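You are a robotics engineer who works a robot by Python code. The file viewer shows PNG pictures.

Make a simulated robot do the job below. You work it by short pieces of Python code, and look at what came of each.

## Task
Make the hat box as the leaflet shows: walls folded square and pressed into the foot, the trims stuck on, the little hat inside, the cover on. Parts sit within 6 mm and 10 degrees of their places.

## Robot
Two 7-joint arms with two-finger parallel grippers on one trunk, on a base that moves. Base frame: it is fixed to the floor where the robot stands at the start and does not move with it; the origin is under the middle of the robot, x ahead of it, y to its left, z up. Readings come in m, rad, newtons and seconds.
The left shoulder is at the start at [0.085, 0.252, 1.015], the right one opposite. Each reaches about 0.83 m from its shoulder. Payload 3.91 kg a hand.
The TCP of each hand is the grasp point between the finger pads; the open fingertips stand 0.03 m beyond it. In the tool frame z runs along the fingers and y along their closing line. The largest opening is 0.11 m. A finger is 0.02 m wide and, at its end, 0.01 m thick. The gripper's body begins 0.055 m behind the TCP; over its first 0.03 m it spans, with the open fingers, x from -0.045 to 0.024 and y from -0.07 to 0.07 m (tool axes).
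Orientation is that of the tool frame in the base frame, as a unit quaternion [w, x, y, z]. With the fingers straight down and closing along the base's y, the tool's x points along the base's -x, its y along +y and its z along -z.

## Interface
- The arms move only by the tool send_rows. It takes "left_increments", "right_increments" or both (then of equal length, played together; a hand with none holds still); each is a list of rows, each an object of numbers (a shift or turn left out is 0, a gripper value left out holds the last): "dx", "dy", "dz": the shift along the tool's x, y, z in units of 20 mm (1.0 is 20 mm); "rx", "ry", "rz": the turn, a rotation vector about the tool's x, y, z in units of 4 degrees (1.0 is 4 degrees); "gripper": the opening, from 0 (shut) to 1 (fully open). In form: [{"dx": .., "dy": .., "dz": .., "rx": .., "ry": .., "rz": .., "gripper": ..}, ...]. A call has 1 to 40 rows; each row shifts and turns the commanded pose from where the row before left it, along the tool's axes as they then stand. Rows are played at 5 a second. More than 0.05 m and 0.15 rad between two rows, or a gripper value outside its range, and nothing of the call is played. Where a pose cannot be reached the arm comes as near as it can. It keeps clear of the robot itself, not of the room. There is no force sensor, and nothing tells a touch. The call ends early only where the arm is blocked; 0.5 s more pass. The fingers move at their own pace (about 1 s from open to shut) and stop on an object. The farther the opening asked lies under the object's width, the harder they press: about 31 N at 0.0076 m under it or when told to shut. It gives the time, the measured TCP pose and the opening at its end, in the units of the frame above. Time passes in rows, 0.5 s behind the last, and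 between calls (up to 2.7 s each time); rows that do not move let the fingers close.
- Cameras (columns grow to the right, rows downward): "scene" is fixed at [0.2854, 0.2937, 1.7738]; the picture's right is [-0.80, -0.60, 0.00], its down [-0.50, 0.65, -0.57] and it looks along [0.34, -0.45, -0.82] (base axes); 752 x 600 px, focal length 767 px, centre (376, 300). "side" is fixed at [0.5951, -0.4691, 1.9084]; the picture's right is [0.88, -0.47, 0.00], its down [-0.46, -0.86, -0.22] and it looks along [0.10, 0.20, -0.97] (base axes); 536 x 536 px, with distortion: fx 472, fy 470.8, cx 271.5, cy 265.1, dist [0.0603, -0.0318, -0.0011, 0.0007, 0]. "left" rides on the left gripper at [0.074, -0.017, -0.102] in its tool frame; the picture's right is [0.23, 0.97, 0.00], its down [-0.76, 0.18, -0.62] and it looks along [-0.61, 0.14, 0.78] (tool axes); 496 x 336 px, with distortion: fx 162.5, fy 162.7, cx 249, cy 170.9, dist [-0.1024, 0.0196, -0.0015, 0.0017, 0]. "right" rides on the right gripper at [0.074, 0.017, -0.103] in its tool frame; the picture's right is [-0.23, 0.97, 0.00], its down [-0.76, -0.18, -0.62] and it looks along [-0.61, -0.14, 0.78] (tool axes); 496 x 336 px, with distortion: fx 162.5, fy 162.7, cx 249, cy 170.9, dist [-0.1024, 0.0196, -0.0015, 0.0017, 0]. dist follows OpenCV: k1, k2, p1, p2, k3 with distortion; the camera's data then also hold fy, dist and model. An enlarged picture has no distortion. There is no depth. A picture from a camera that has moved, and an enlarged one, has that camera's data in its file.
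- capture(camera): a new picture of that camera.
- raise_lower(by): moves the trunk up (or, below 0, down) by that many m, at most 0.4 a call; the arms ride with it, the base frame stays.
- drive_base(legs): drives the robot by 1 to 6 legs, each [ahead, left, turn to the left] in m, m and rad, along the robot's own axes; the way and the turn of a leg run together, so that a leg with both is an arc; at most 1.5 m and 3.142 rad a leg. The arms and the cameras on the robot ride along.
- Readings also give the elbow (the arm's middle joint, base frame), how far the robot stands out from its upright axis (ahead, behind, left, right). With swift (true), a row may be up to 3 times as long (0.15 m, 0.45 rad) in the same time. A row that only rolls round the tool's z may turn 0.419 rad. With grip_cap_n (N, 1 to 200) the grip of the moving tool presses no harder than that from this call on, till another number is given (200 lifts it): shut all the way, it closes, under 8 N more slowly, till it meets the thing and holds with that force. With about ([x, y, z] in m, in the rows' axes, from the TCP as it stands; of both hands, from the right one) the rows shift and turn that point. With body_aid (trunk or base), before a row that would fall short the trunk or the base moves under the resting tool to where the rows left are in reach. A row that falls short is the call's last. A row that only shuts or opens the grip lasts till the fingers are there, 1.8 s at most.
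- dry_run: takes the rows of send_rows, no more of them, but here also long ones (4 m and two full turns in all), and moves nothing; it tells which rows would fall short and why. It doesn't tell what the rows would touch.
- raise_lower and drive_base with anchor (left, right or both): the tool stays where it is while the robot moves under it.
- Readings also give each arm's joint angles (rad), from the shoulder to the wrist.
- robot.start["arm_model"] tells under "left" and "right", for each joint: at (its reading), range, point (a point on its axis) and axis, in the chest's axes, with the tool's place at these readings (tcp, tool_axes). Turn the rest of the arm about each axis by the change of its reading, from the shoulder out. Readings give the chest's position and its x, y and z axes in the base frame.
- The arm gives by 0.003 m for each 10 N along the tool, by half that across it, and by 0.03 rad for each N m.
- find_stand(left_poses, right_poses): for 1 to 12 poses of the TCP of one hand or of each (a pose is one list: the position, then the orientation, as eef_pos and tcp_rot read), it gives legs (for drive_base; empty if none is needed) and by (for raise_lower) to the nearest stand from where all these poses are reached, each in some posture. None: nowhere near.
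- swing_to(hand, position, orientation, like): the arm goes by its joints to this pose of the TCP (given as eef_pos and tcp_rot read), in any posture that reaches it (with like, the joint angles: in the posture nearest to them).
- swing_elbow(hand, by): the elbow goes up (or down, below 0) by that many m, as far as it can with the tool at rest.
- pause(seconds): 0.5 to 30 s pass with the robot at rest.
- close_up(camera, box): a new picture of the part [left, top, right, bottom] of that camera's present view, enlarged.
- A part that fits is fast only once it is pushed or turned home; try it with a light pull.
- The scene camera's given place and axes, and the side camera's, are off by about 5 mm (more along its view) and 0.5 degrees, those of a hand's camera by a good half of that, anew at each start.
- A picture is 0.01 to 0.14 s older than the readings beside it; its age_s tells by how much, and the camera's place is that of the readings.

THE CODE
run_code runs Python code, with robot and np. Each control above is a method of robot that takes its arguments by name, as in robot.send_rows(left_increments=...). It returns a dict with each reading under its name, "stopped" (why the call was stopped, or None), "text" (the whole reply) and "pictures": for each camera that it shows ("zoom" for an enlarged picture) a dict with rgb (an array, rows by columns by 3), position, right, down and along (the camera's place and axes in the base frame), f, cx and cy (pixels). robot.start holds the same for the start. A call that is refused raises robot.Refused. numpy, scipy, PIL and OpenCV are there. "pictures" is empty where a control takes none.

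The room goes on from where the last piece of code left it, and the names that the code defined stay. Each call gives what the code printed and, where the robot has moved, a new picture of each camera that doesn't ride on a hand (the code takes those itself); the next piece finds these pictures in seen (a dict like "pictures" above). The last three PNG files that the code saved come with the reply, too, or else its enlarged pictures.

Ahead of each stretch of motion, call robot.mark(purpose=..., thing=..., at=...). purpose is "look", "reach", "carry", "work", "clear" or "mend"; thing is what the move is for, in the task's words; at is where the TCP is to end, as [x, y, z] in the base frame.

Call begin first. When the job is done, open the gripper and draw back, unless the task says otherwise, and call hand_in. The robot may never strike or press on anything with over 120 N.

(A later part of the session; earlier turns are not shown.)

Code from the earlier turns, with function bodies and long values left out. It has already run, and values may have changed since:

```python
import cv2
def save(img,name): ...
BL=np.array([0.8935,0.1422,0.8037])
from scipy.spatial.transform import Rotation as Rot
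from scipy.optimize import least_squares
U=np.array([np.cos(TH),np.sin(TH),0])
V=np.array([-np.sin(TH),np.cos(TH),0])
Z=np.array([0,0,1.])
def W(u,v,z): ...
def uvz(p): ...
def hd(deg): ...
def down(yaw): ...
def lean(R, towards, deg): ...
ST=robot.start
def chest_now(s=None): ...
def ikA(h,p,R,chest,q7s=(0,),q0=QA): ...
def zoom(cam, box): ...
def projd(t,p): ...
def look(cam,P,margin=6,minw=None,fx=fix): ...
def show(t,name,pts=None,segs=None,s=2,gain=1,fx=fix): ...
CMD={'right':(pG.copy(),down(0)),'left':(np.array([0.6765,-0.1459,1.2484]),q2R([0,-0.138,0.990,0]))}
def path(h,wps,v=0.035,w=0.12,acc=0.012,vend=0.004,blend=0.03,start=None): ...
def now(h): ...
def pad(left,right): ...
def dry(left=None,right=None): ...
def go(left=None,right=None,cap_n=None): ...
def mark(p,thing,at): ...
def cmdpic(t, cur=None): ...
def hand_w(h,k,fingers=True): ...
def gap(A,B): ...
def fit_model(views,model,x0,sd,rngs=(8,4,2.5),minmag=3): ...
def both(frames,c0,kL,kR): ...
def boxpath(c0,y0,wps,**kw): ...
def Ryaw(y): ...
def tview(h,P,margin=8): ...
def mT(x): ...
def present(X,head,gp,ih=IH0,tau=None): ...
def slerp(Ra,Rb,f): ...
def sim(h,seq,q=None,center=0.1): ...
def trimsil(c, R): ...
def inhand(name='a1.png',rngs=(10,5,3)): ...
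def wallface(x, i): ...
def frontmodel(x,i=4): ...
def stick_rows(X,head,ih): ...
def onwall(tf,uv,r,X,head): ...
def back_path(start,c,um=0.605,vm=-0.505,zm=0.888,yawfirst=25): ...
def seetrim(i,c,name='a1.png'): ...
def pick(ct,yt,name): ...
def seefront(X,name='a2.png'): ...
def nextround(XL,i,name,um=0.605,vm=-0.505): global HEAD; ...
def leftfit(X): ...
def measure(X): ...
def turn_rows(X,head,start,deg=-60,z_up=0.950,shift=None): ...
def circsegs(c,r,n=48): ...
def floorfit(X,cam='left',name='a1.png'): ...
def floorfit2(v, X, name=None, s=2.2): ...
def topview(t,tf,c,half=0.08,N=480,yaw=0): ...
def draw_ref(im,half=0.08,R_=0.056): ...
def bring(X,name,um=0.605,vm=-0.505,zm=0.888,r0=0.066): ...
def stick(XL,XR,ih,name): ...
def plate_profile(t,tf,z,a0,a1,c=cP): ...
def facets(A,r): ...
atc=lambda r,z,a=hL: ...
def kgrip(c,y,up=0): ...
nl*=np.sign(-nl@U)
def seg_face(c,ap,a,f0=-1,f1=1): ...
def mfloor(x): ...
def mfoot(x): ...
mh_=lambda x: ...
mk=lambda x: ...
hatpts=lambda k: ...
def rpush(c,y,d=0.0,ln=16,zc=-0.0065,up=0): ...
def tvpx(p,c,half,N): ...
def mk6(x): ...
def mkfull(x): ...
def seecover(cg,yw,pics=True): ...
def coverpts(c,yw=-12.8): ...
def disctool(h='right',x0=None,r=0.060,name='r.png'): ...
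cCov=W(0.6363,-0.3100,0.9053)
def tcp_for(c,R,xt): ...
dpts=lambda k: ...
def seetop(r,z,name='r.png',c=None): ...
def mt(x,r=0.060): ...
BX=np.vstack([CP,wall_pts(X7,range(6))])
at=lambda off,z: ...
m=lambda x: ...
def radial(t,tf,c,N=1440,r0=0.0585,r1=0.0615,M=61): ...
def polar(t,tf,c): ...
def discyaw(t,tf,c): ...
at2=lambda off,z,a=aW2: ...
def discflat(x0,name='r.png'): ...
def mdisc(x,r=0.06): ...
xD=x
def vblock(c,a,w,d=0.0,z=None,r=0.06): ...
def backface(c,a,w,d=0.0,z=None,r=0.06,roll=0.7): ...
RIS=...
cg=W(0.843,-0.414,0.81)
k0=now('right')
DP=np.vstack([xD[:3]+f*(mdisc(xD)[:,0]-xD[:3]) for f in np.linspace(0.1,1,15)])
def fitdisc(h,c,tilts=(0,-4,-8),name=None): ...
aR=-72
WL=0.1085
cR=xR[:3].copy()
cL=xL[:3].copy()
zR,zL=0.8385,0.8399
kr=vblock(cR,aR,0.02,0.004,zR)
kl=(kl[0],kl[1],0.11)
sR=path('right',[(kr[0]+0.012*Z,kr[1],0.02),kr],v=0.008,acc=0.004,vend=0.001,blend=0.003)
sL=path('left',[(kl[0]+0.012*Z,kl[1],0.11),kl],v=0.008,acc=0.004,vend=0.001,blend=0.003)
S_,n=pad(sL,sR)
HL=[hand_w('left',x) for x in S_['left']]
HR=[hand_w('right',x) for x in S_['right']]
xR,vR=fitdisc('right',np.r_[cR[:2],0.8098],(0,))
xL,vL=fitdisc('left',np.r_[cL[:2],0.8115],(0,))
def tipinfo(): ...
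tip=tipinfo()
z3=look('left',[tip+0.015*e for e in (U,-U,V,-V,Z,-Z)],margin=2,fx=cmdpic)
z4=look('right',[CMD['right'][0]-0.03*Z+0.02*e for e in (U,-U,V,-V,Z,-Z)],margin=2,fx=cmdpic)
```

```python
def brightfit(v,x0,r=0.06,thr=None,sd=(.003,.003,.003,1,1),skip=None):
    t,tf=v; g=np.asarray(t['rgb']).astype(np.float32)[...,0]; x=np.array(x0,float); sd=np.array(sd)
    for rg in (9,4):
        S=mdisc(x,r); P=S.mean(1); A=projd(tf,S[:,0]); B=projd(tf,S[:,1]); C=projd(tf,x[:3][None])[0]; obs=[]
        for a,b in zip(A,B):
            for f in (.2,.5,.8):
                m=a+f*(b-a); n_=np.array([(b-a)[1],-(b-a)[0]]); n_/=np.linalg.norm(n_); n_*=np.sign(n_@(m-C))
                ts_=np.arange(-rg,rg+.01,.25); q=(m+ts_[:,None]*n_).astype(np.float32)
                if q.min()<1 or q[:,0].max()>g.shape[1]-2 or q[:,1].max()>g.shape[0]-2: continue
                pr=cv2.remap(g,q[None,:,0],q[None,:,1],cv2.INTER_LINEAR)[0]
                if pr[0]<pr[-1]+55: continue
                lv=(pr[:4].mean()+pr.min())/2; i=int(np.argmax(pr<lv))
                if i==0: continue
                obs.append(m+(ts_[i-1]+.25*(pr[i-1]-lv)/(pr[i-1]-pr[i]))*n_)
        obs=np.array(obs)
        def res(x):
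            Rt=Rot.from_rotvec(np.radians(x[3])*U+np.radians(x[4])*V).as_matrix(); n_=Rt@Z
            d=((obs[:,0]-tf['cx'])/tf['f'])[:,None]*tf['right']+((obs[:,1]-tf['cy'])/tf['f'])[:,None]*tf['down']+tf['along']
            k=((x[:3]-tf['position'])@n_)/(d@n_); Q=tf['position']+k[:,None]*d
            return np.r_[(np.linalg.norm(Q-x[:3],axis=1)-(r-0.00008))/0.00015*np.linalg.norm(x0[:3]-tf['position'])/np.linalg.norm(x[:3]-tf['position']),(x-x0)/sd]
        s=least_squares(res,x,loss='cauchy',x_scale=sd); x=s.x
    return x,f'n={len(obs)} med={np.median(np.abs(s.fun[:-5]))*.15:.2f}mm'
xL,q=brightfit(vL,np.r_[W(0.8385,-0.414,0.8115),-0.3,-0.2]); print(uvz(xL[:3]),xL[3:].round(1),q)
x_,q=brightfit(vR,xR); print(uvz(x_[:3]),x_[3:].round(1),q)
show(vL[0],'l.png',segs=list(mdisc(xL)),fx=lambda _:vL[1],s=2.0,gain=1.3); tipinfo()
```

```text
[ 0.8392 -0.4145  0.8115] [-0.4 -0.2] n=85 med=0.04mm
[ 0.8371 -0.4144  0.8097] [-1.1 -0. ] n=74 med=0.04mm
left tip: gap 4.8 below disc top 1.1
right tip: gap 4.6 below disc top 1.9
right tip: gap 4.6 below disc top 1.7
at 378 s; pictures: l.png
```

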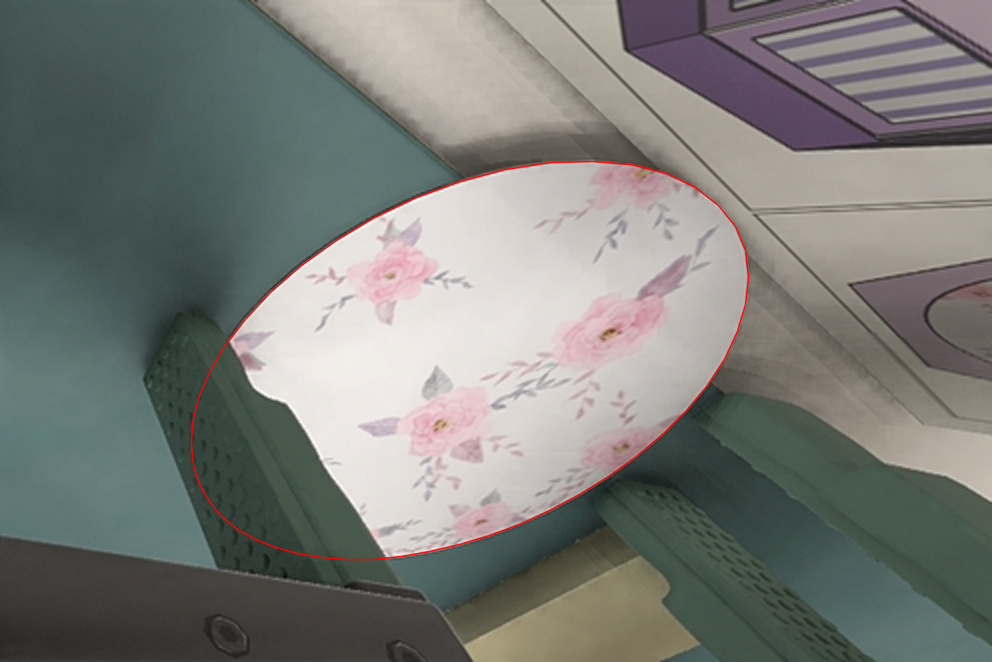

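```python
kl=now('left'); kr=now('right'); b=hd(aR)
fs=(0.3,0.55,0.72,0.87,1.0,1.0)
sL=[(kl[0]+0.0068*f*b+0.0005*hd(18)*f-0.0004*Z*min(1,2*f),kl[1],0.11) for f in fs]
sR=[(kr[0]-0.0066*f*b-0.0004*Z*min(1,2*f),kr[1],0.02) for f in fs]
mark('mend','white floral disc',sR[-1][0])
go(sL,sR)
def see2():
    global xR,xL,vR,vL
    vR=tview('right',circsegs(xR[:3],0.08)[:,0],margin=8); vL=tview('left',circsegs(xL[:3],0.08)[:,0],margin=8)
    xR,q=fit_model([vR],mdisc,xR,[.004,.004,.003,1.5,2],rngs=(14,6,2.5)); print('right',uvz(xR[:3]),xR[3:].round(1),q)
    xL,q=brightfit(vL,xL); print('left',uvz(xL[:3]),xL[3:].round(1),q)
    show(vR[0],'r.png',segs=list(mdisc(xR)),fx=lambda _:vR[1],s=2.0,gain=1.3); show(vL[0],'l.png',segs=list(mdisc(xL)),fx=lambda _:vL[1],s=2.0,gain=1.3)
    tip=tipinfo()
    z3=look('left',[tip+0.015*e for e in (U,-U,V,-V,Z,-Z)],margin=2,fx=cmdpic); z4=look('right',[CMD['right'][0]-0.03*Z+0.02*e for e in (U,-U,V,-V,Z,-Z)],margin=2,fx=cmdpic)
    save(np.hstack([show(z3,None,s=1.4,gain=1.5),show(z4,None,s=1.4,gain=1.5)]),'tips.png')
xR[:3]-=0.002*b; xL[:3]+=0.002*b
see2()
```

```text
["left joints allow a turn about the tool's z of: [4.189, -1.745]", "right joints allow a turn about the tool's z of: [4.363, -1.745]"]
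t 379.2 rows 6 chest z 1.214
left uvz [ 0.8014 -0.2987  0.8403] err mm [-2.   1.3 -0.8] fk [-2.7  2.1 -2. ] rot [ 0.1  0.4 -0.3] grip 0.1088 q [ 1.72  0.08 -1.9   1.01 -1.54  1.2   1.27]
right uvz [ 0.8573 -0.4784  0.8381] err mm [-0.2 -3.1 -1.2] fk [-1.2 -0.7 -0.8] rot [-0.4 -0.3 -0. ] grip 0.0209 q [ 1.57  0.22 -1.54  0.83 -1.78  1.34 -1.26]
right [ 0.8365 -0.4119  0.8099] [-0.4 -0.4] n=92 inl=1.00 med=0.03
left [ 0.8399 -0.4164  0.8109] [-0.3 -0.2] n=80 med=0.04mm
left tip: gap -0.1 below disc top 1.1
right tip: gap 0.7 below disc top 2.3
right tip: gap 1.0 below disc top 2.2
at 379 s; pictures: scene, side, r.png, l.png, tips.png
```

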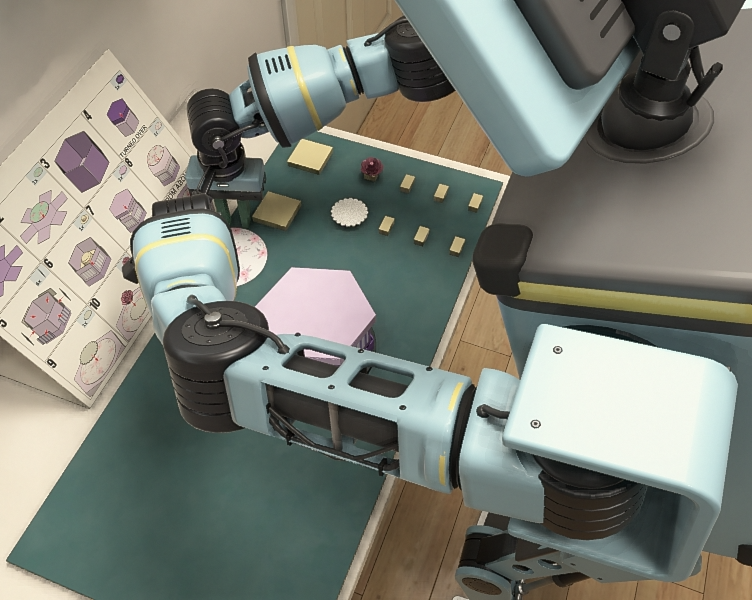

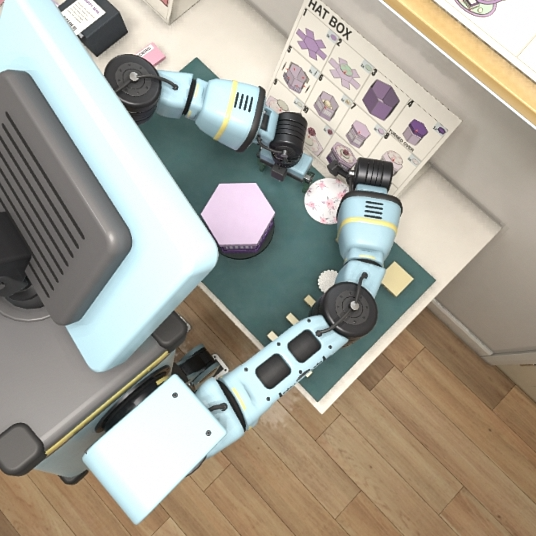

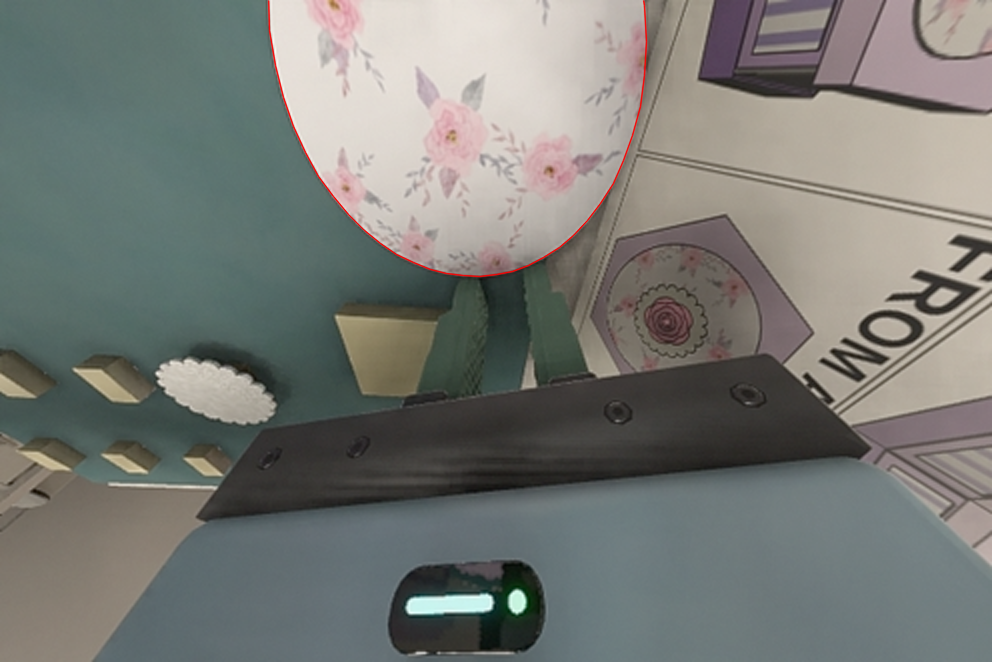

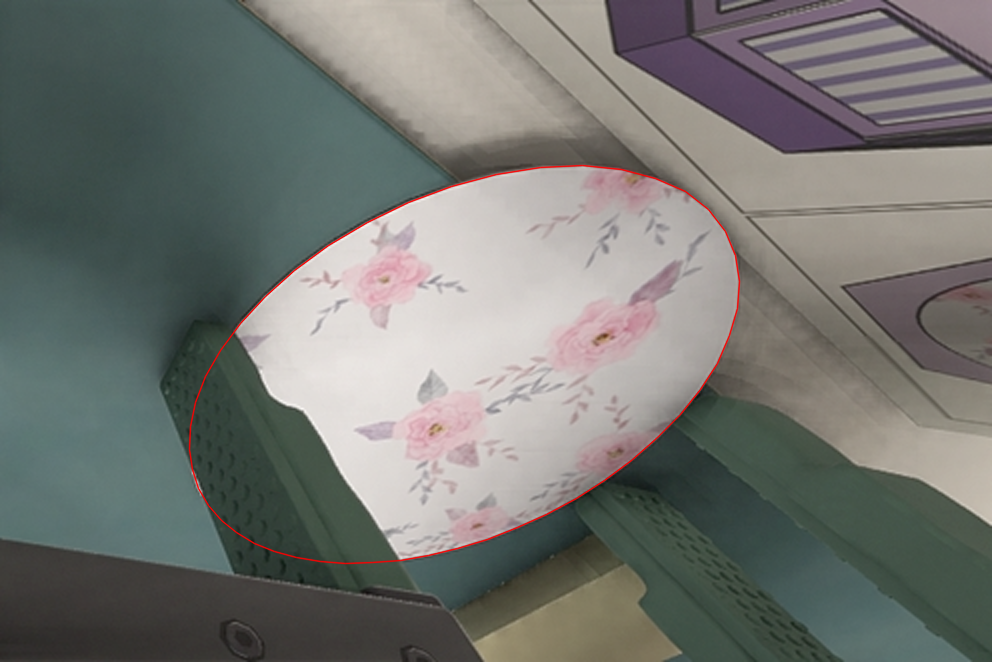

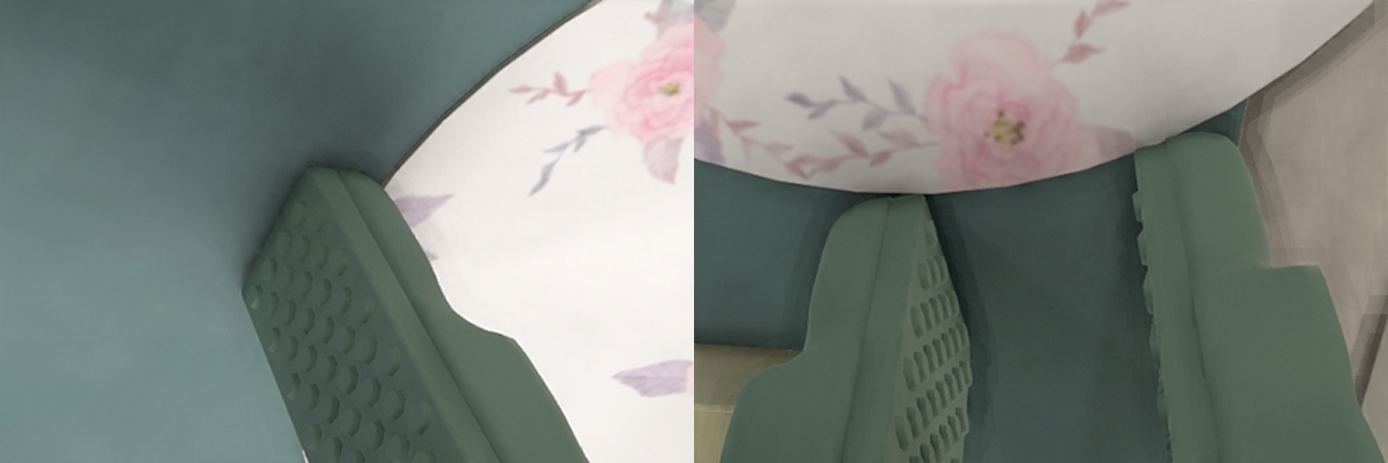

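```python
kL0=now('left'); kR0=now('right'); c0=(xR[:3]+xL[:3])/2
dlt=0.016*Z-0.005*U
fr=boxpath(c0,0,[(c0+0.005*Z,0),(c0+dlt,0)],v=0.005,acc=0.002,vend=0.003,blend=0.002)
L,Rr=both(fr,c0,kL0,kR0); print(len(L))
mark('carry','white floral disc',Rr[-1][0])
go(L,Rr)
xR[:3]+=dlt; xL[:3]+=dlt
see2(); print(discyaw(vR[0],vR[1],xR[:3]))
```

```text
6
["left joints allow a turn about the tool's z of: [4.189, -1.745]", "right joints allow a turn about the tool's z of: [4.189, -1.745]"]
t 380.9 rows 6 chest z 1.2139
left uvz [ 0.7964 -0.2987  0.8563] err mm [-0.3 -0.8  0. ] fk [-2.7 -1.2 -2. ] rot [ 0.1  0.3 -0.2] grip 0.1101 q [ 1.75  0.1  -1.9   1.08 -1.53  1.22  1.31]
right uvz [ 0.8523 -0.4784  0.8541] err mm [ 0.   0.3 -1.1] fk [-0.6  0.2 -2.4] rot [ 0.1 -0.1  0.1] grip 0.0202 q [ 1.59  0.26 -1.53  0.91 -1.78  1.36 -1.22]
right [ 0.8342 -0.4171  0.81  ] [-1.3 -0.7] n=100 inl=1.00 med=0.07
left [ 0.8359 -0.4173  0.8271] [-0.2  0. ] n=4 med=0.40mm
left tip: gap 0.4 below disc top 1.4
right tip: gap -4.8 below disc top -12.6
right tip: gap -4.2 below disc top -12.7
(np.float32(149.1307), np.float32(0.7772841))
at 381 s; pictures: scene, side, r.png, l.png, tips.png
```

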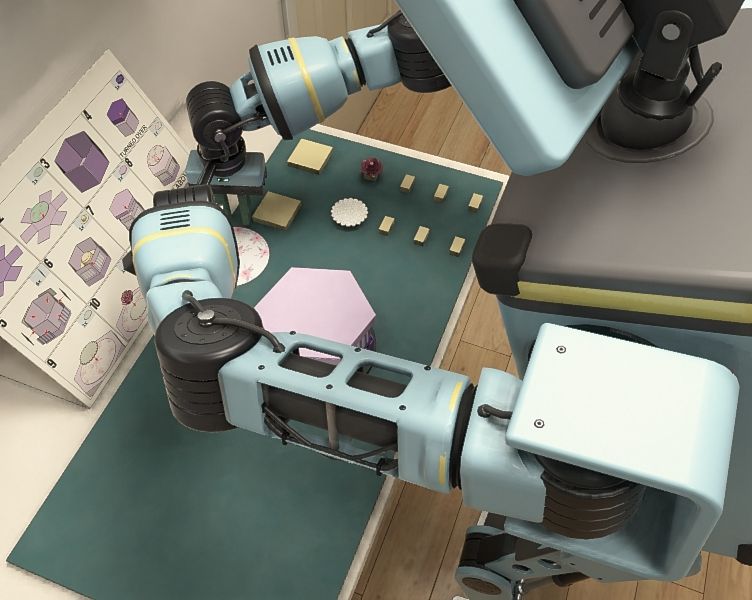

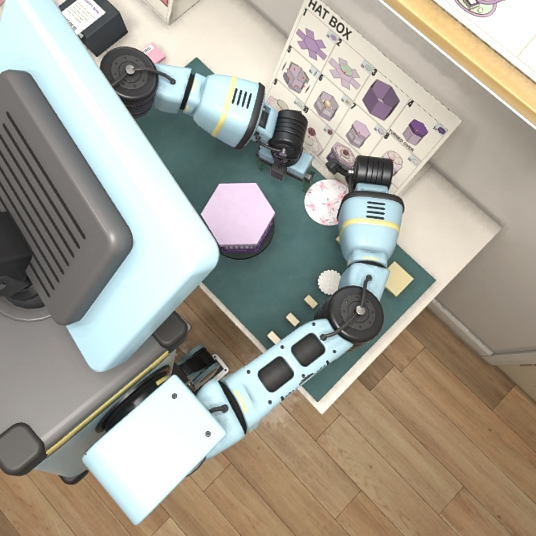

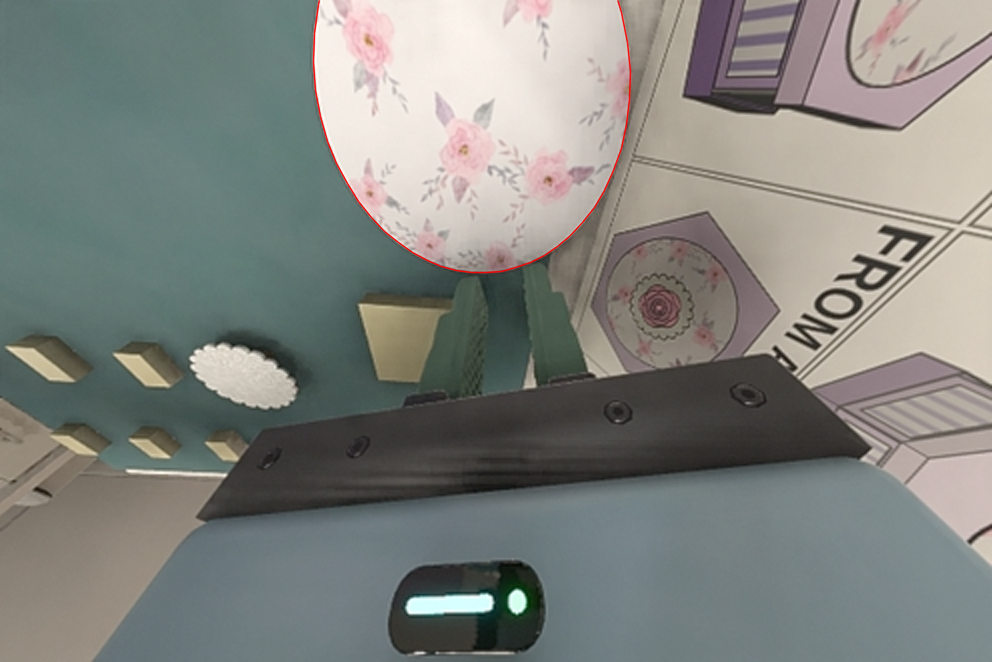

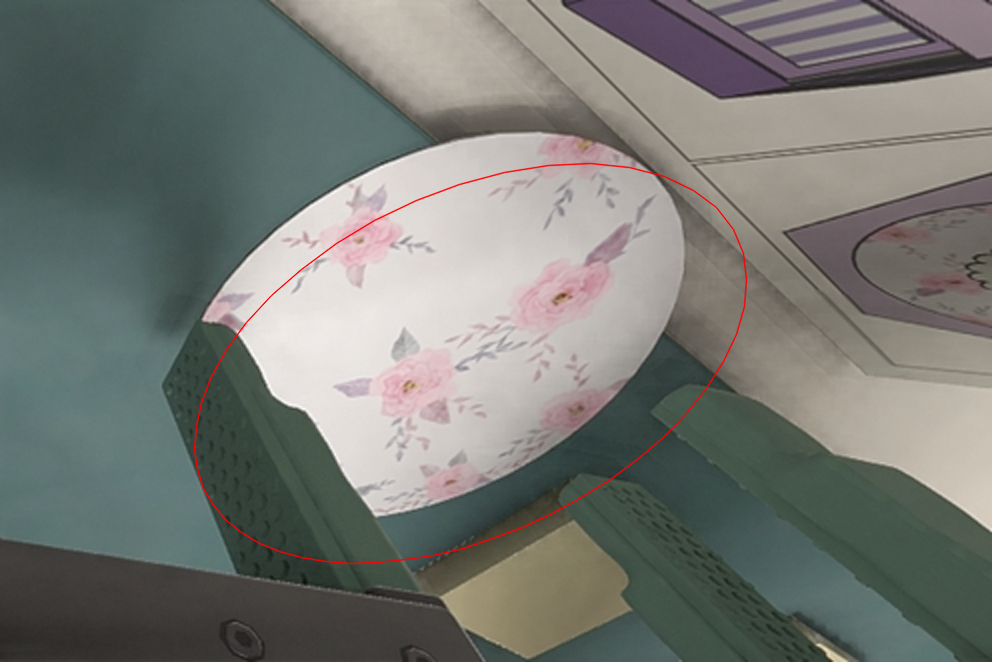

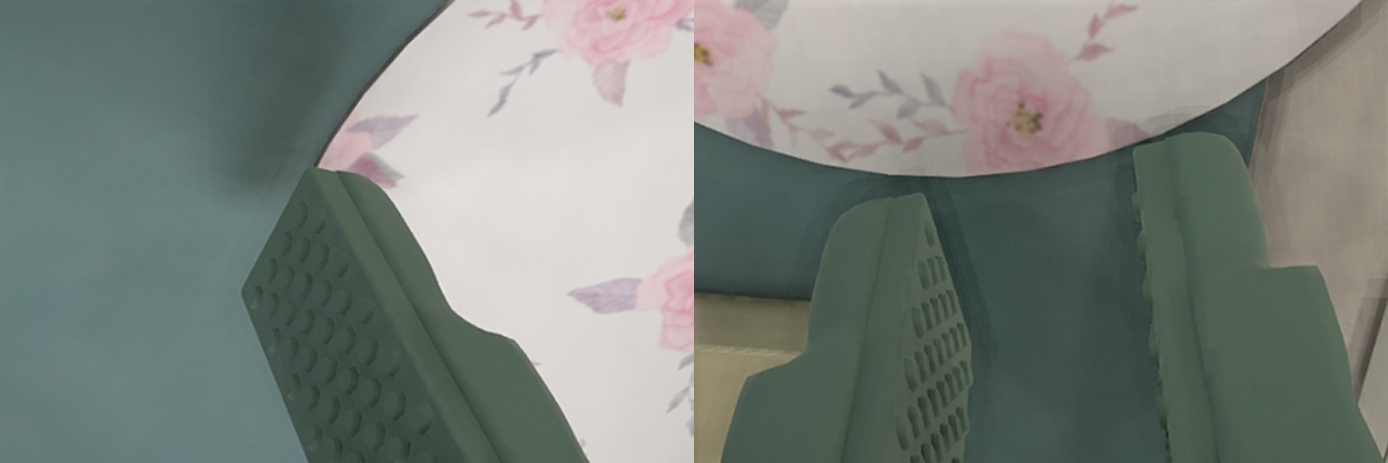

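```python
xR,vR=fitdisc('right',np.r_[xR[:2],0.8098],(0,)); print(discyaw(vR[0],vR[1],xR[:3]))
aP=18; RPl=down(aP); kPl=(np.r_[(cCov+0.0337*hd(aP))[:2],0.936],RPl,0.11); BPl=hand_w('right',kPl)
def lpress(rad,hh,yaw,tow,ln,z=0.9066):
    R=lean(down(yaw),tow,ln); P=np.array([[sx*.01,sy*.01,.03] for sx in(1,-1) for sy in(1,-1)])@R.T
    low=P[P[:,2]<P[:,2].min()+1e-4].mean(0)
    return np.r_[(cCov+rad*hd(hh))[:2],z]-low,R,0.0
for rad,hh,yaw,tow,ln in ((.03,150,230,140,35),(.03,150,230,140,45),(.035,140,210,120,35),(.035,150,210,120,40),(.035,160,220,130,40),(.03,150,-40,140,30),(.035,150,-50,130,30),(.04,150,220,130,35)):
    k=lpress(rad,hh,yaw,tow,ln); A=hand_w('left',k)
    print(rad,hh,yaw,tow,ln,'hands',gap(A,BPl),'ik',round(ikA('left',k[0],k[1],chest_now(),(-1,0,1,2))[0],2))
print('R ik',ikA('right',kPl[0],kPl[1],chest_now(),(-2,-1))[0])
```

```text
right [ 0.8347 -0.4175  0.8099] [-0.7  0.5] n=100 inl=1.00 med=0.09
(np.float32(149.03513), np.float32(0.8053172))
0.03 150 230 140 35 hands 2 ik 0.14
0.03 150 230 140 45 hands 2 ik 0.04
0.035 140 210 120 35 hands 1 ik 0.18
0.035 150 210 120 40 hands 1 ik 0.15
0.035 160 220 130 40 hands 1 ik 0.11
0.03 150 -40 140 30 hands 1 ik 0.18
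0.035 150 -50 130 30 hands 1 ik 0.18
0.04 150 220 130 35 hands 2 ik 0.13
R ik 0.4972168876829377
at 381 s; pictures: r.png
```

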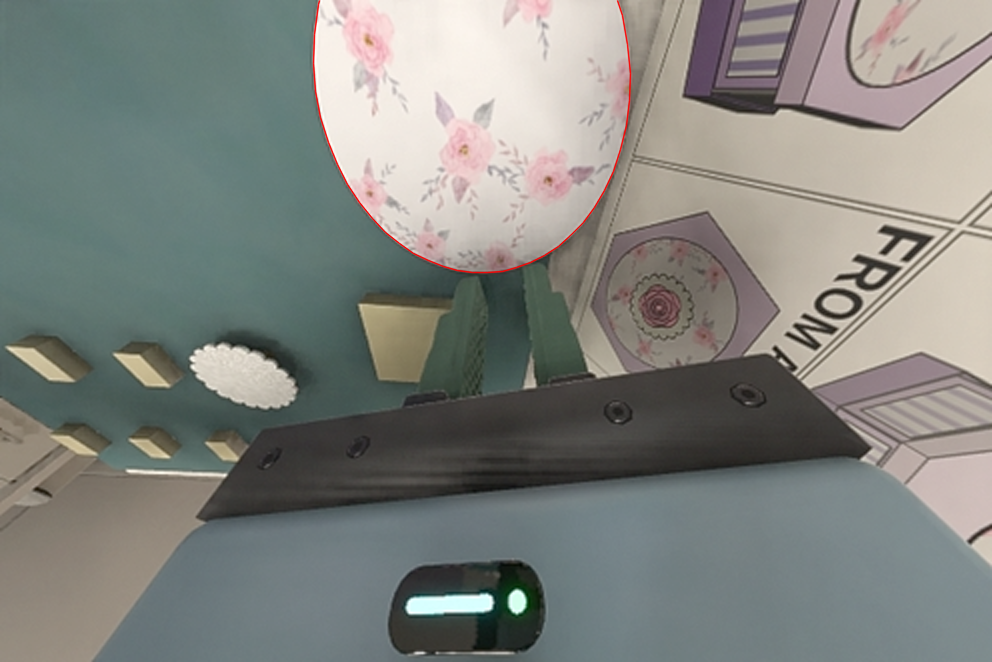

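```python
def lpress1(rad,hh,tow,ln,w=0.11,z=0.9066,c=None,side=90):
    """one finger of the open left hand on the disc; the other hangs outside the cover"""
    c=cCov if c is None else c
    R=lean(down(tow+side),tow,ln); sg=-np.sign(R[:,1]@hd(tow))
    low=R@np.array([0,sg*(w/2),0.03]) if ln>0 else R@np.array([0,sg*(w/2+.01),0.03])
    return np.r_[(c+rad*hd(hh))[:2],z]-low,R,w
res_=[]
for rad in (.03,.04):
  for hh in (120,135,150):
    for tow in (115,130,145):
      for ln in (20,30):
        k=lpress1(rad,hh,tow,ln); A=hand_w('left',k); g=gap(A,BPl)
        if g>=14: res_.append((g,rad,hh,tow,ln,round(ikA('left',k[0],k[1],chest_now(),(1,2))[0],2)))
for r_ in sorted(res_,reverse=True)[:16]: print(r_)
```

```text
(31, 0.04, 150, 145, 30, np.float64(0.02))
(30, 0.04, 150, 130, 30, np.float64(0.05))
(28, 0.04, 135, 145, 30, np.float64(0.02))
(23, 0.03, 150, 145, 30, np.float64(0.05))
(23, 0.03, 150, 130, 30, np.float64(0.08))
(23, 0.03, 135, 145, 30, np.float64(0.05))
(21, 0.04, 135, 130, 30, np.float64(0.06))
(20, 0.04, 150, 130, 20, np.float64(0.1))
(20, 0.04, 150, 115, 30, np.float64(0.13))
(18, 0.04, 120, 145, 30, np.float64(0.04))
(17, 0.03, 135, 130, 30, np.float64(0.09))
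(16, 0.04, 150, 115, 20, np.float64(0.16))
(16, 0.04, 135, 145, 20, np.float64(0.08))
(16, 0.03, 120, 145, 30, np.float64(0.06))
(15, 0.04, 135, 130, 20, np.float64(0.11))
(15, 0.04, 135, 115, 30, np.float64(0.14))
at 381 s; pictures: none, as the robot has not moved
```

```python
kLp=lpress1(0.04,150,118,26); kLw=(kLp[0]+0.11*hd(105)+0.05*Z,kLp[1],0.11)
print('press gap',gap(hand_w('left',kLp),BPl),'wait',uvz(kLw[0]),'ik',ikA('left',kLw[0],kLw[1],chest_now(),(1,2))[0])
kLw=(W(0.66,-0.075,0.99),slerp(down(208),kLp[1],0.5),0.11); print('ik',ikA('left',kLw[0],kLw[1],chest_now(),(1,2))[0])
cD=xR[:3].copy(); RB=down(-180); W0=0.08
kr=(np.r_[(cD-(np.sqrt(.06**2-W0**2/4)+0.0097+0.004)*U)[:2],0.8388],RB,W0)
k0=now('right'); kl0=now('left')
sL=path('left',[(kl0[0]+0.06*Z+0.02*V,),(W(0.75,-0.17,0.985),),kLw],v=0.03,acc=0.008,vend=0.003,blend=0.03)
sR=[k0]*1+path('right',[(k0[0]+0.022*Z-0.005*U,down(-78),0.02),(W(0.805,-0.45,0.878),down(-135),0.05),(kr[0]+0.025*Z,RB,W0),kr],v=0.025,w=0.14,acc=0.007,vend=0.001,blend=0.012)
S_,n=pad(sL,sR); print(n,len(sL),len(sR))
DP=np.vstack([cD+f*(circsegs(cD,.06)[:,0]-cD) for f in np.linspace(0.1,1,15)])
HL=[hand_w('left',x) for x in S_['left']]; HR=[hand_w('right',x) for x in S_['right']]
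print('hands',[gap(a,b) for a,b in zip(HL,HR)])
print('L-box',[gap(a,BX) for a in HL]); print('R-box',[gap(a,BX) for a in HR])
print('R-leaf',[round(((a-BL)@nl).min()*1000) for a in HR])
print('R-disc',[gap(a,DP) for a in HR]); print('R-riser',[gap(a,RIS) for a in HR])
dry(sL,sR)
```

```text
press gap 19 wait [ 0.5438 -0.1285  0.9595] ik -0.5311219439196322
ik 0.36669014068136097
20 16 20
hands [26, 29, 29, 28, 43, 67, 94, 123, 155, 182, 198, 212, 223, 232, 234, 230, 224, 223, 224, 225]
L-box [33, 37, 47, 65, 82, 71, 66, 71, 83, 91, 96, 101, 106, 111, 116, 118, 118, 118, 118, 118]
R-box [132, 134, 133, 129, 120, 109, 101, 94, 90, 85, 77, 67, 58, 54, 52, 51, 46, 42, 42, 42]
R-leaf [33, 36, 42, 49, 53, 56, 59, 62, 66, 71, 77, 81, 81, 83, 86, 91, 95, 92, 87, 84]
R-disc [14, 18, 27, 35, 36, 37, 37, 37, 38, 38, 38, 36, 33, 31, 28, 26, 24, 15, 6, 4]
R-riser [4, 8, 16, 25, 28, 31, 32, 32, 31, 31, 31, 30, 29, 28, 29, 30, 31, 30, 25, 23]
every row is in reach
at 381 s; pictures: scene, side
```

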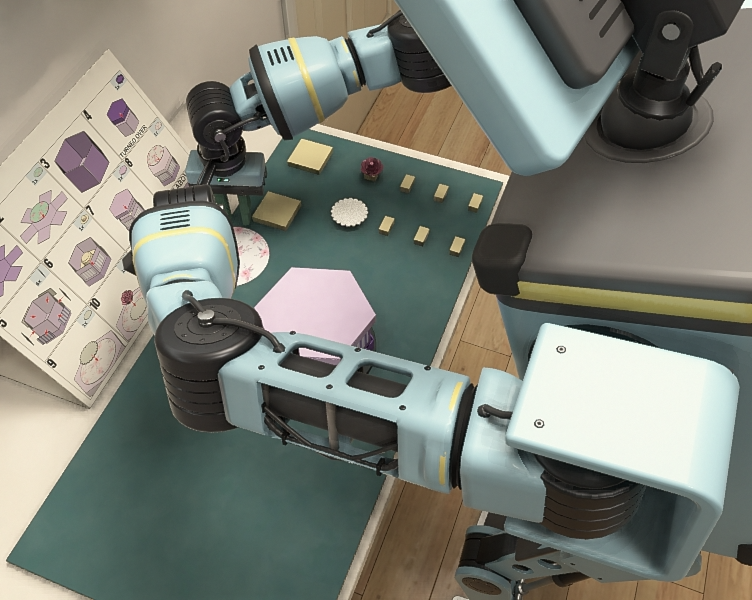

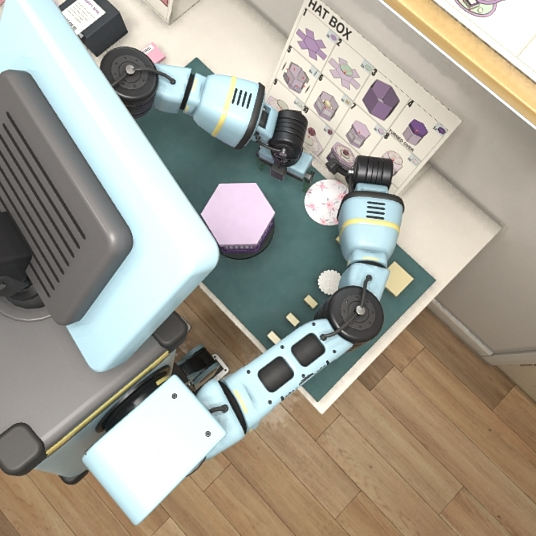

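```python
mark('mend','white floral disc',kr[0])
go(sL,sR)
xR,vR=fitdisc('right',np.r_[cD[:2],0.8098],(0,)); print(discyaw(vR[0],vR[1],xR[:3]))
p,R=CMD['right']; print('tool',(R.T@(xR[:3]-p)*1000).round(1))
```

```text
["left joints allow a turn about the tool's z of: [4.538, -1.396]", "right joints allow a turn about the tool's z of: [2.094, -4.014]"]
t 385.2 rows 20 chest z 1.2161
left uvz [ 0.66  -0.075  0.99 ] err mm [-2.2 -1.7  0.2] fk [-1.2 -0.3 -1.2] rot [ 0.5 -0.1  0.1] grip 0.1101 q [ 2.05  1.11 -1.88  2.15 -1.59  1.18  1.52]
right uvz [ 0.7763 -0.4175  0.8388] err mm [ 0.2  0.1 -0.6] fk [-0.2  0.1 -1. ] rot [0.  0.  0.1] grip 0.079 q [ 1.46  0.29 -1.45  1.27 -1.96  1.44  0.97]
right [ 0.8354 -0.4184  0.8092] [ 1.  -0.2] n=102 inl=1.00 med=0.07
(np.float32(149.25659), np.float32(0.79195166))
tool [59.1  0.9 29.6]
at 385 s; pictures: scene, side, r.png
```

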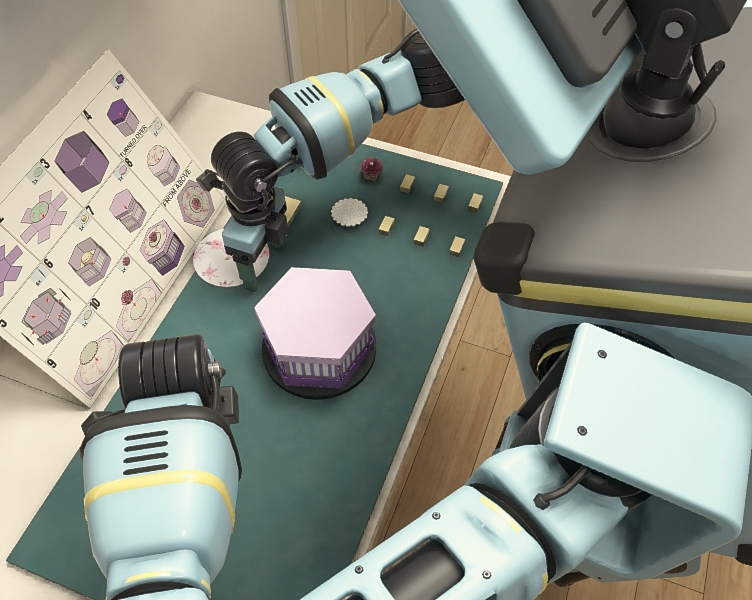

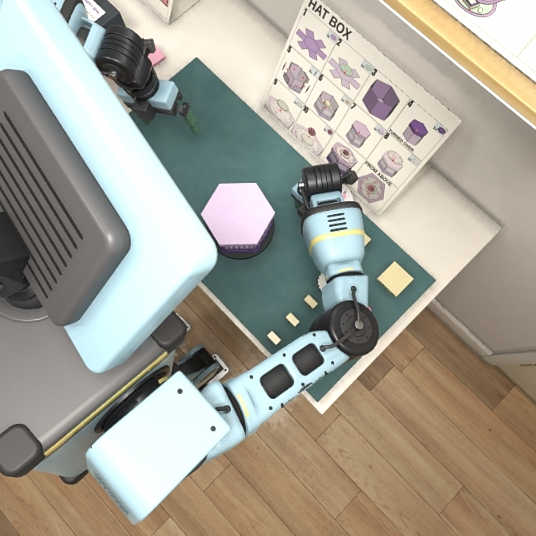

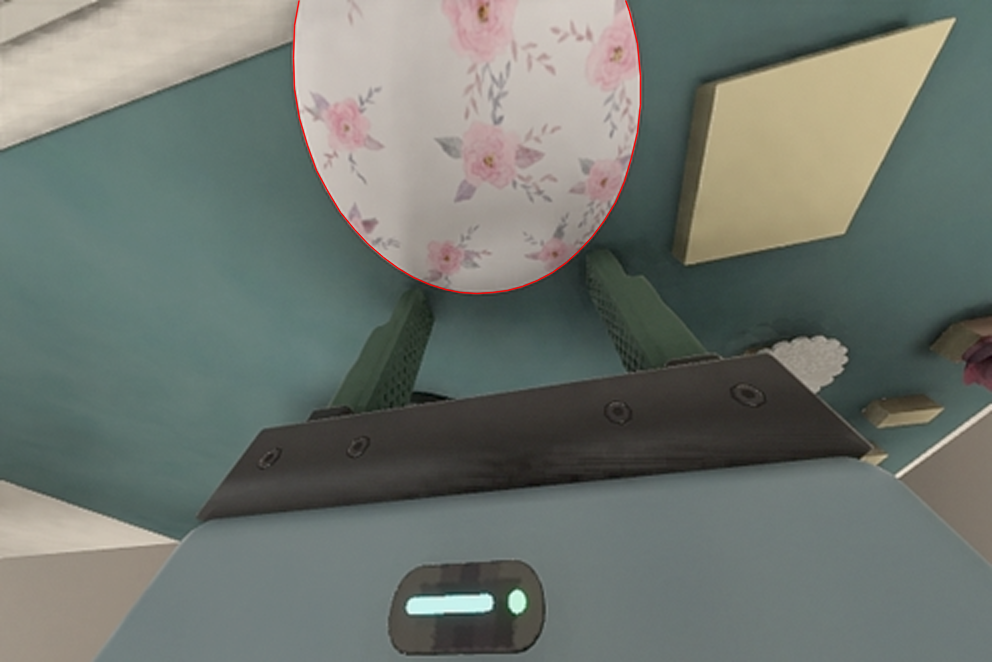

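```python
ZM=0.8085; U0=0.8983; vD=uvz(xR[:3])[1]
def ramp(th,lam,w,clear,extra=0.0):
    t,l=np.radians(th),np.radians(lam); tk=0.0013
    uc=U0+0.12*np.sin(t)*np.tan(np.radians(29.1))-0.06*np.cos(t)-tk*np.sin(t)+extra; zc=ZM+0.06*np.sin(t)+tk*np.cos(t)
    s_=np.sqrt(0.06**2-w*w/4); K=np.array([uc-s_*np.cos(t),zc-s_*np.sin(t)])
    d=(K[1]-0.0194*np.sin(l)-ZM-clear)/np.cos(l); xh=np.array([np.cos(l),np.sin(l)]); zh=np.array([np.sin(l),-np.cos(l)])
    T=K+d*zh-0.0097*xh-0.03*zh
    return (W(T[0],vD,T[1]),lean(RB,180,lam),w),d
sB=[(ramp(0,0,0.079,-0.0005,e)[0][0],RB,W0) for e in (-0.0058,-0.004,-0.002,0)]
sB+=[(ramp(th,0,0.079,cl)[0][0],RB,W0) for th,cl in ((2,-0.0005),(4.5,-0.0003),(7,0),(9.5,0.0004),(11.3,0.0006),(12,0.0006))]
print([np.round(uvz(k[0]),4)[[0,2]].tolist() for k in sB])
mark('mend','white floral disc',sB[-1][0])
tsL0=zoom('scene',[120,170,300,314])
go(right=sB)
def seeramp(th):
    global xR,vR
    t=np.radians(th); c=W(U0+0.12*np.sin(t)*np.tan(np.radians(29.1))-0.06*np.cos(t),vD,ZM+0.0013+0.06*np.sin(t))
    vR=tview('right',circsegs(c,0.08)[:,0],margin=8)
    xR,q=fit_model([vR],mdisc,np.r_[c,0,-th],[.004,.004,.003,1.5,3],rngs=(24,12,5,2.5)); p,R=CMD['right']
    print(uvz(xR[:3]),xR[3:].round(1),q,'tool',(R.T@(xR[:3]-p)*1000).round(1))
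    show(vR[0],'r.png',segs=list(mdisc(xR)),fx=lambda _:vR[1],s=2.0,gain=1.3)
    z=zoom('scene',[120,170,300,314]); show(z,'sc.png',s=1.3,gain=1.2); return z
z=seeramp(12)
print('leaflet shift px',cv2.phaseCorrelate(np.asarray(tsL0['rgb'])[20:260,:150,1].astype(np.float32),np.asarray(z['rgb'])[20:260,:150,1].astype(np.float32)))
```

```text
[[0.7776, 0.838], [0.7794, 0.838], [0.7814, 0.838], [0.7834, 0.838], [0.7858, 0.838], [0.7889, 0.8382], [0.7922, 0.8385], [0.7957, 0.8389], [0.7983, 0.8391], [0.7994, 0.8391]]
["right joints allow a turn about the tool's z of: [2.443, -3.84]"]
t 387.5 rows 10 chest z 1.2161
left uvz [ 0.66  -0.075  0.99 ] err mm [-2.1 -1.6  0.1] fk [-0.7 -0.7 -1.2] rot [ 0.5 -0.1  0.1] grip 0.1101 q [ 2.05  1.11 -1.88  2.15 -1.6   1.18  1.52]
right uvz [ 0.7994 -0.4184  0.8391] err mm [-0.1  0.9 -0.9] fk [ 0.5  0.2 -1.2] rot [0.  0.  0.1] grip 0.0791 q [ 1.48  0.24 -1.44  1.13 -1.94  1.43  0.89]
[ 0.8533 -0.4183  0.8219] [  0.2 -12.1] n=104 inl=1.00 med=0.09 tool [54.  -0.1 17.2]
leaflet shift px ((-0.7480360424639372, -0.11994895621573676), 0.9480975156890021)
at 388 s; pictures: scene, side, r.png, sc.png
```

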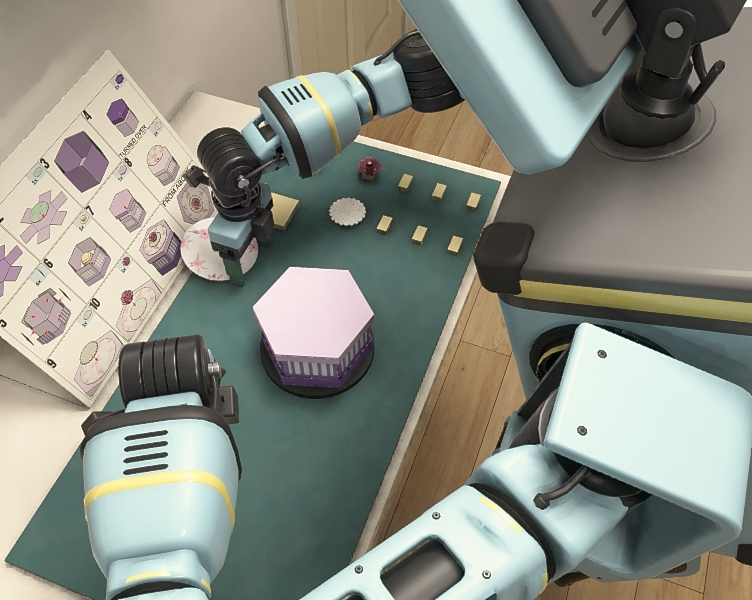

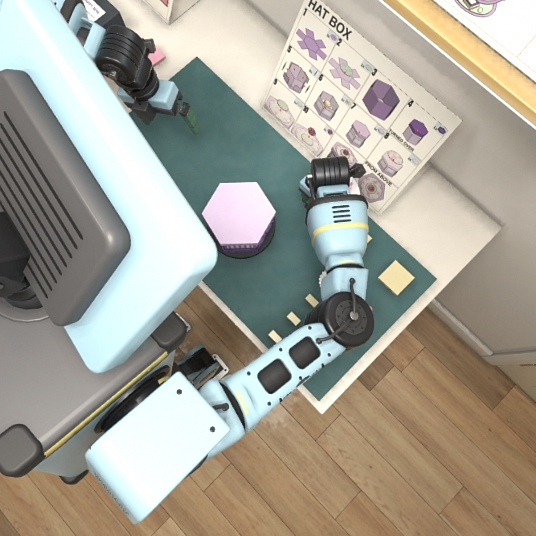

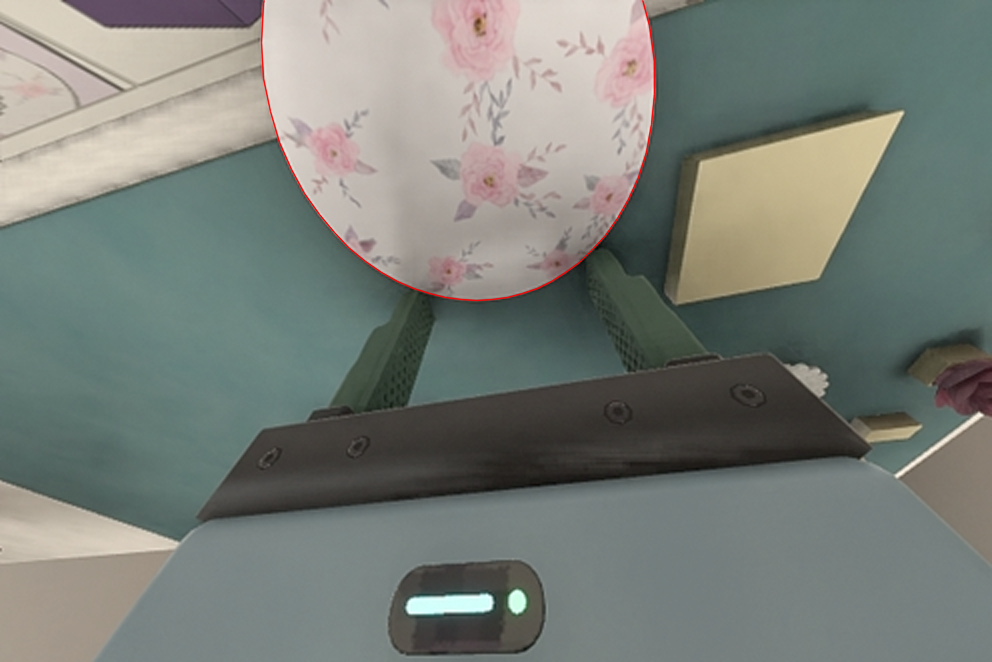

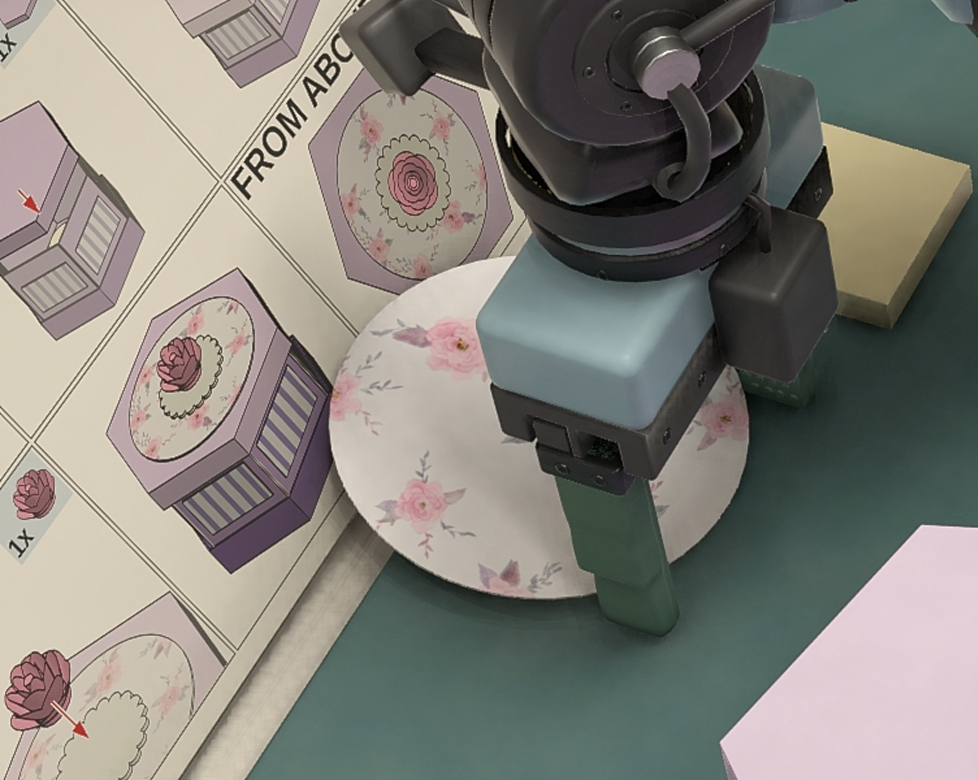

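```python
sch=[(12.8,1.0,0.084),(14,3,0.090),(15.2,6,0.096),(16.3,9,0.101),(17.3,12.5,0.1055),(18.2,15.5,0.109),(18.9,18,0.11),(19.5,19.5,0.11),(20,20,0.11)]
ks=[ramp(th,lam,w,0.0012) for th,lam,w in sch]; print([round(k[1]*1000,1) for k in ks],[np.round(uvz(k[0][0]),4)[[0,2]].tolist() for k in ks])
gs=[0.08,0.086,0.092,0.098,0.104,0.11,0.11,0.11,0.11]
sC=[(k[0][0],k[0][1],g) for k,g in zip(ks,gs)]
HR=[hand_w('right',x) for x in sC]; print('leaf',[round(((a-BL)@nl).min()*1000) for a in HR],'box',[gap(a,BX+0.003*U) for a in HR],'riser',[gap(a,RIS+0.003*U) for a in HR])
dry(right=sC)
mark('mend','white floral disc',sC[-1][0])
go(right=sC)
z=seeramp(20)
```

```text
[np.float64(3.5), np.float64(4.0), np.float64(4.3), np.float64(4.8), np.float64(5.3), np.float64(6.0), np.float64(6.0), np.float64(5.9), np.float64(6.1)] [[0.8024, 0.8399], [0.8064, 0.8402], [0.8105, 0.8405], [0.8145, 0.8408], [0.8184, 0.8411], [0.8221, 0.8412], [0.8234, 0.8412], [0.8238, 0.8412], [0.8245, 0.8412]]
leaf [65, 66, 69, 67, 62, 58, 56, 56, 55] box [61, 63, 63, 63, 62, 61, 58, 56, 56] riser [23, 20, 17, 14, 11, 9, 9, 8, 8]
every row is in reach
["right joints allow a turn about the tool's z of: [2.269, -4.363]"]
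t 389.8 rows 9 chest z 1.2162
left uvz [ 0.66  -0.075  0.99 ] err mm [-2.4 -1.6  0.3] fk [-1.2 -0.9 -1. ] rot [ 0.5 -0.1  0.1] grip 0.1101 q [ 2.05  1.11 -1.88  2.15 -1.59  1.18  1.52]
right uvz [ 0.8245 -0.4184  0.8412] err mm [-1.9 -0.6 -0.2] fk [-0.9  0.2 -0.7] rot [ 0.3 -0.1  0.1] grip 0.1102 q [ 1.46  0.33 -1.51  1.34 -2.26  1.24  1.1 ]
[ 0.8653 -0.4182  0.8284] [ -0.7 -18.8] n=143 inl=0.99 med=0.10 tool [34.  -0.1 26. ]
at 390 s; pictures: scene, side, r.png, sc.png
```

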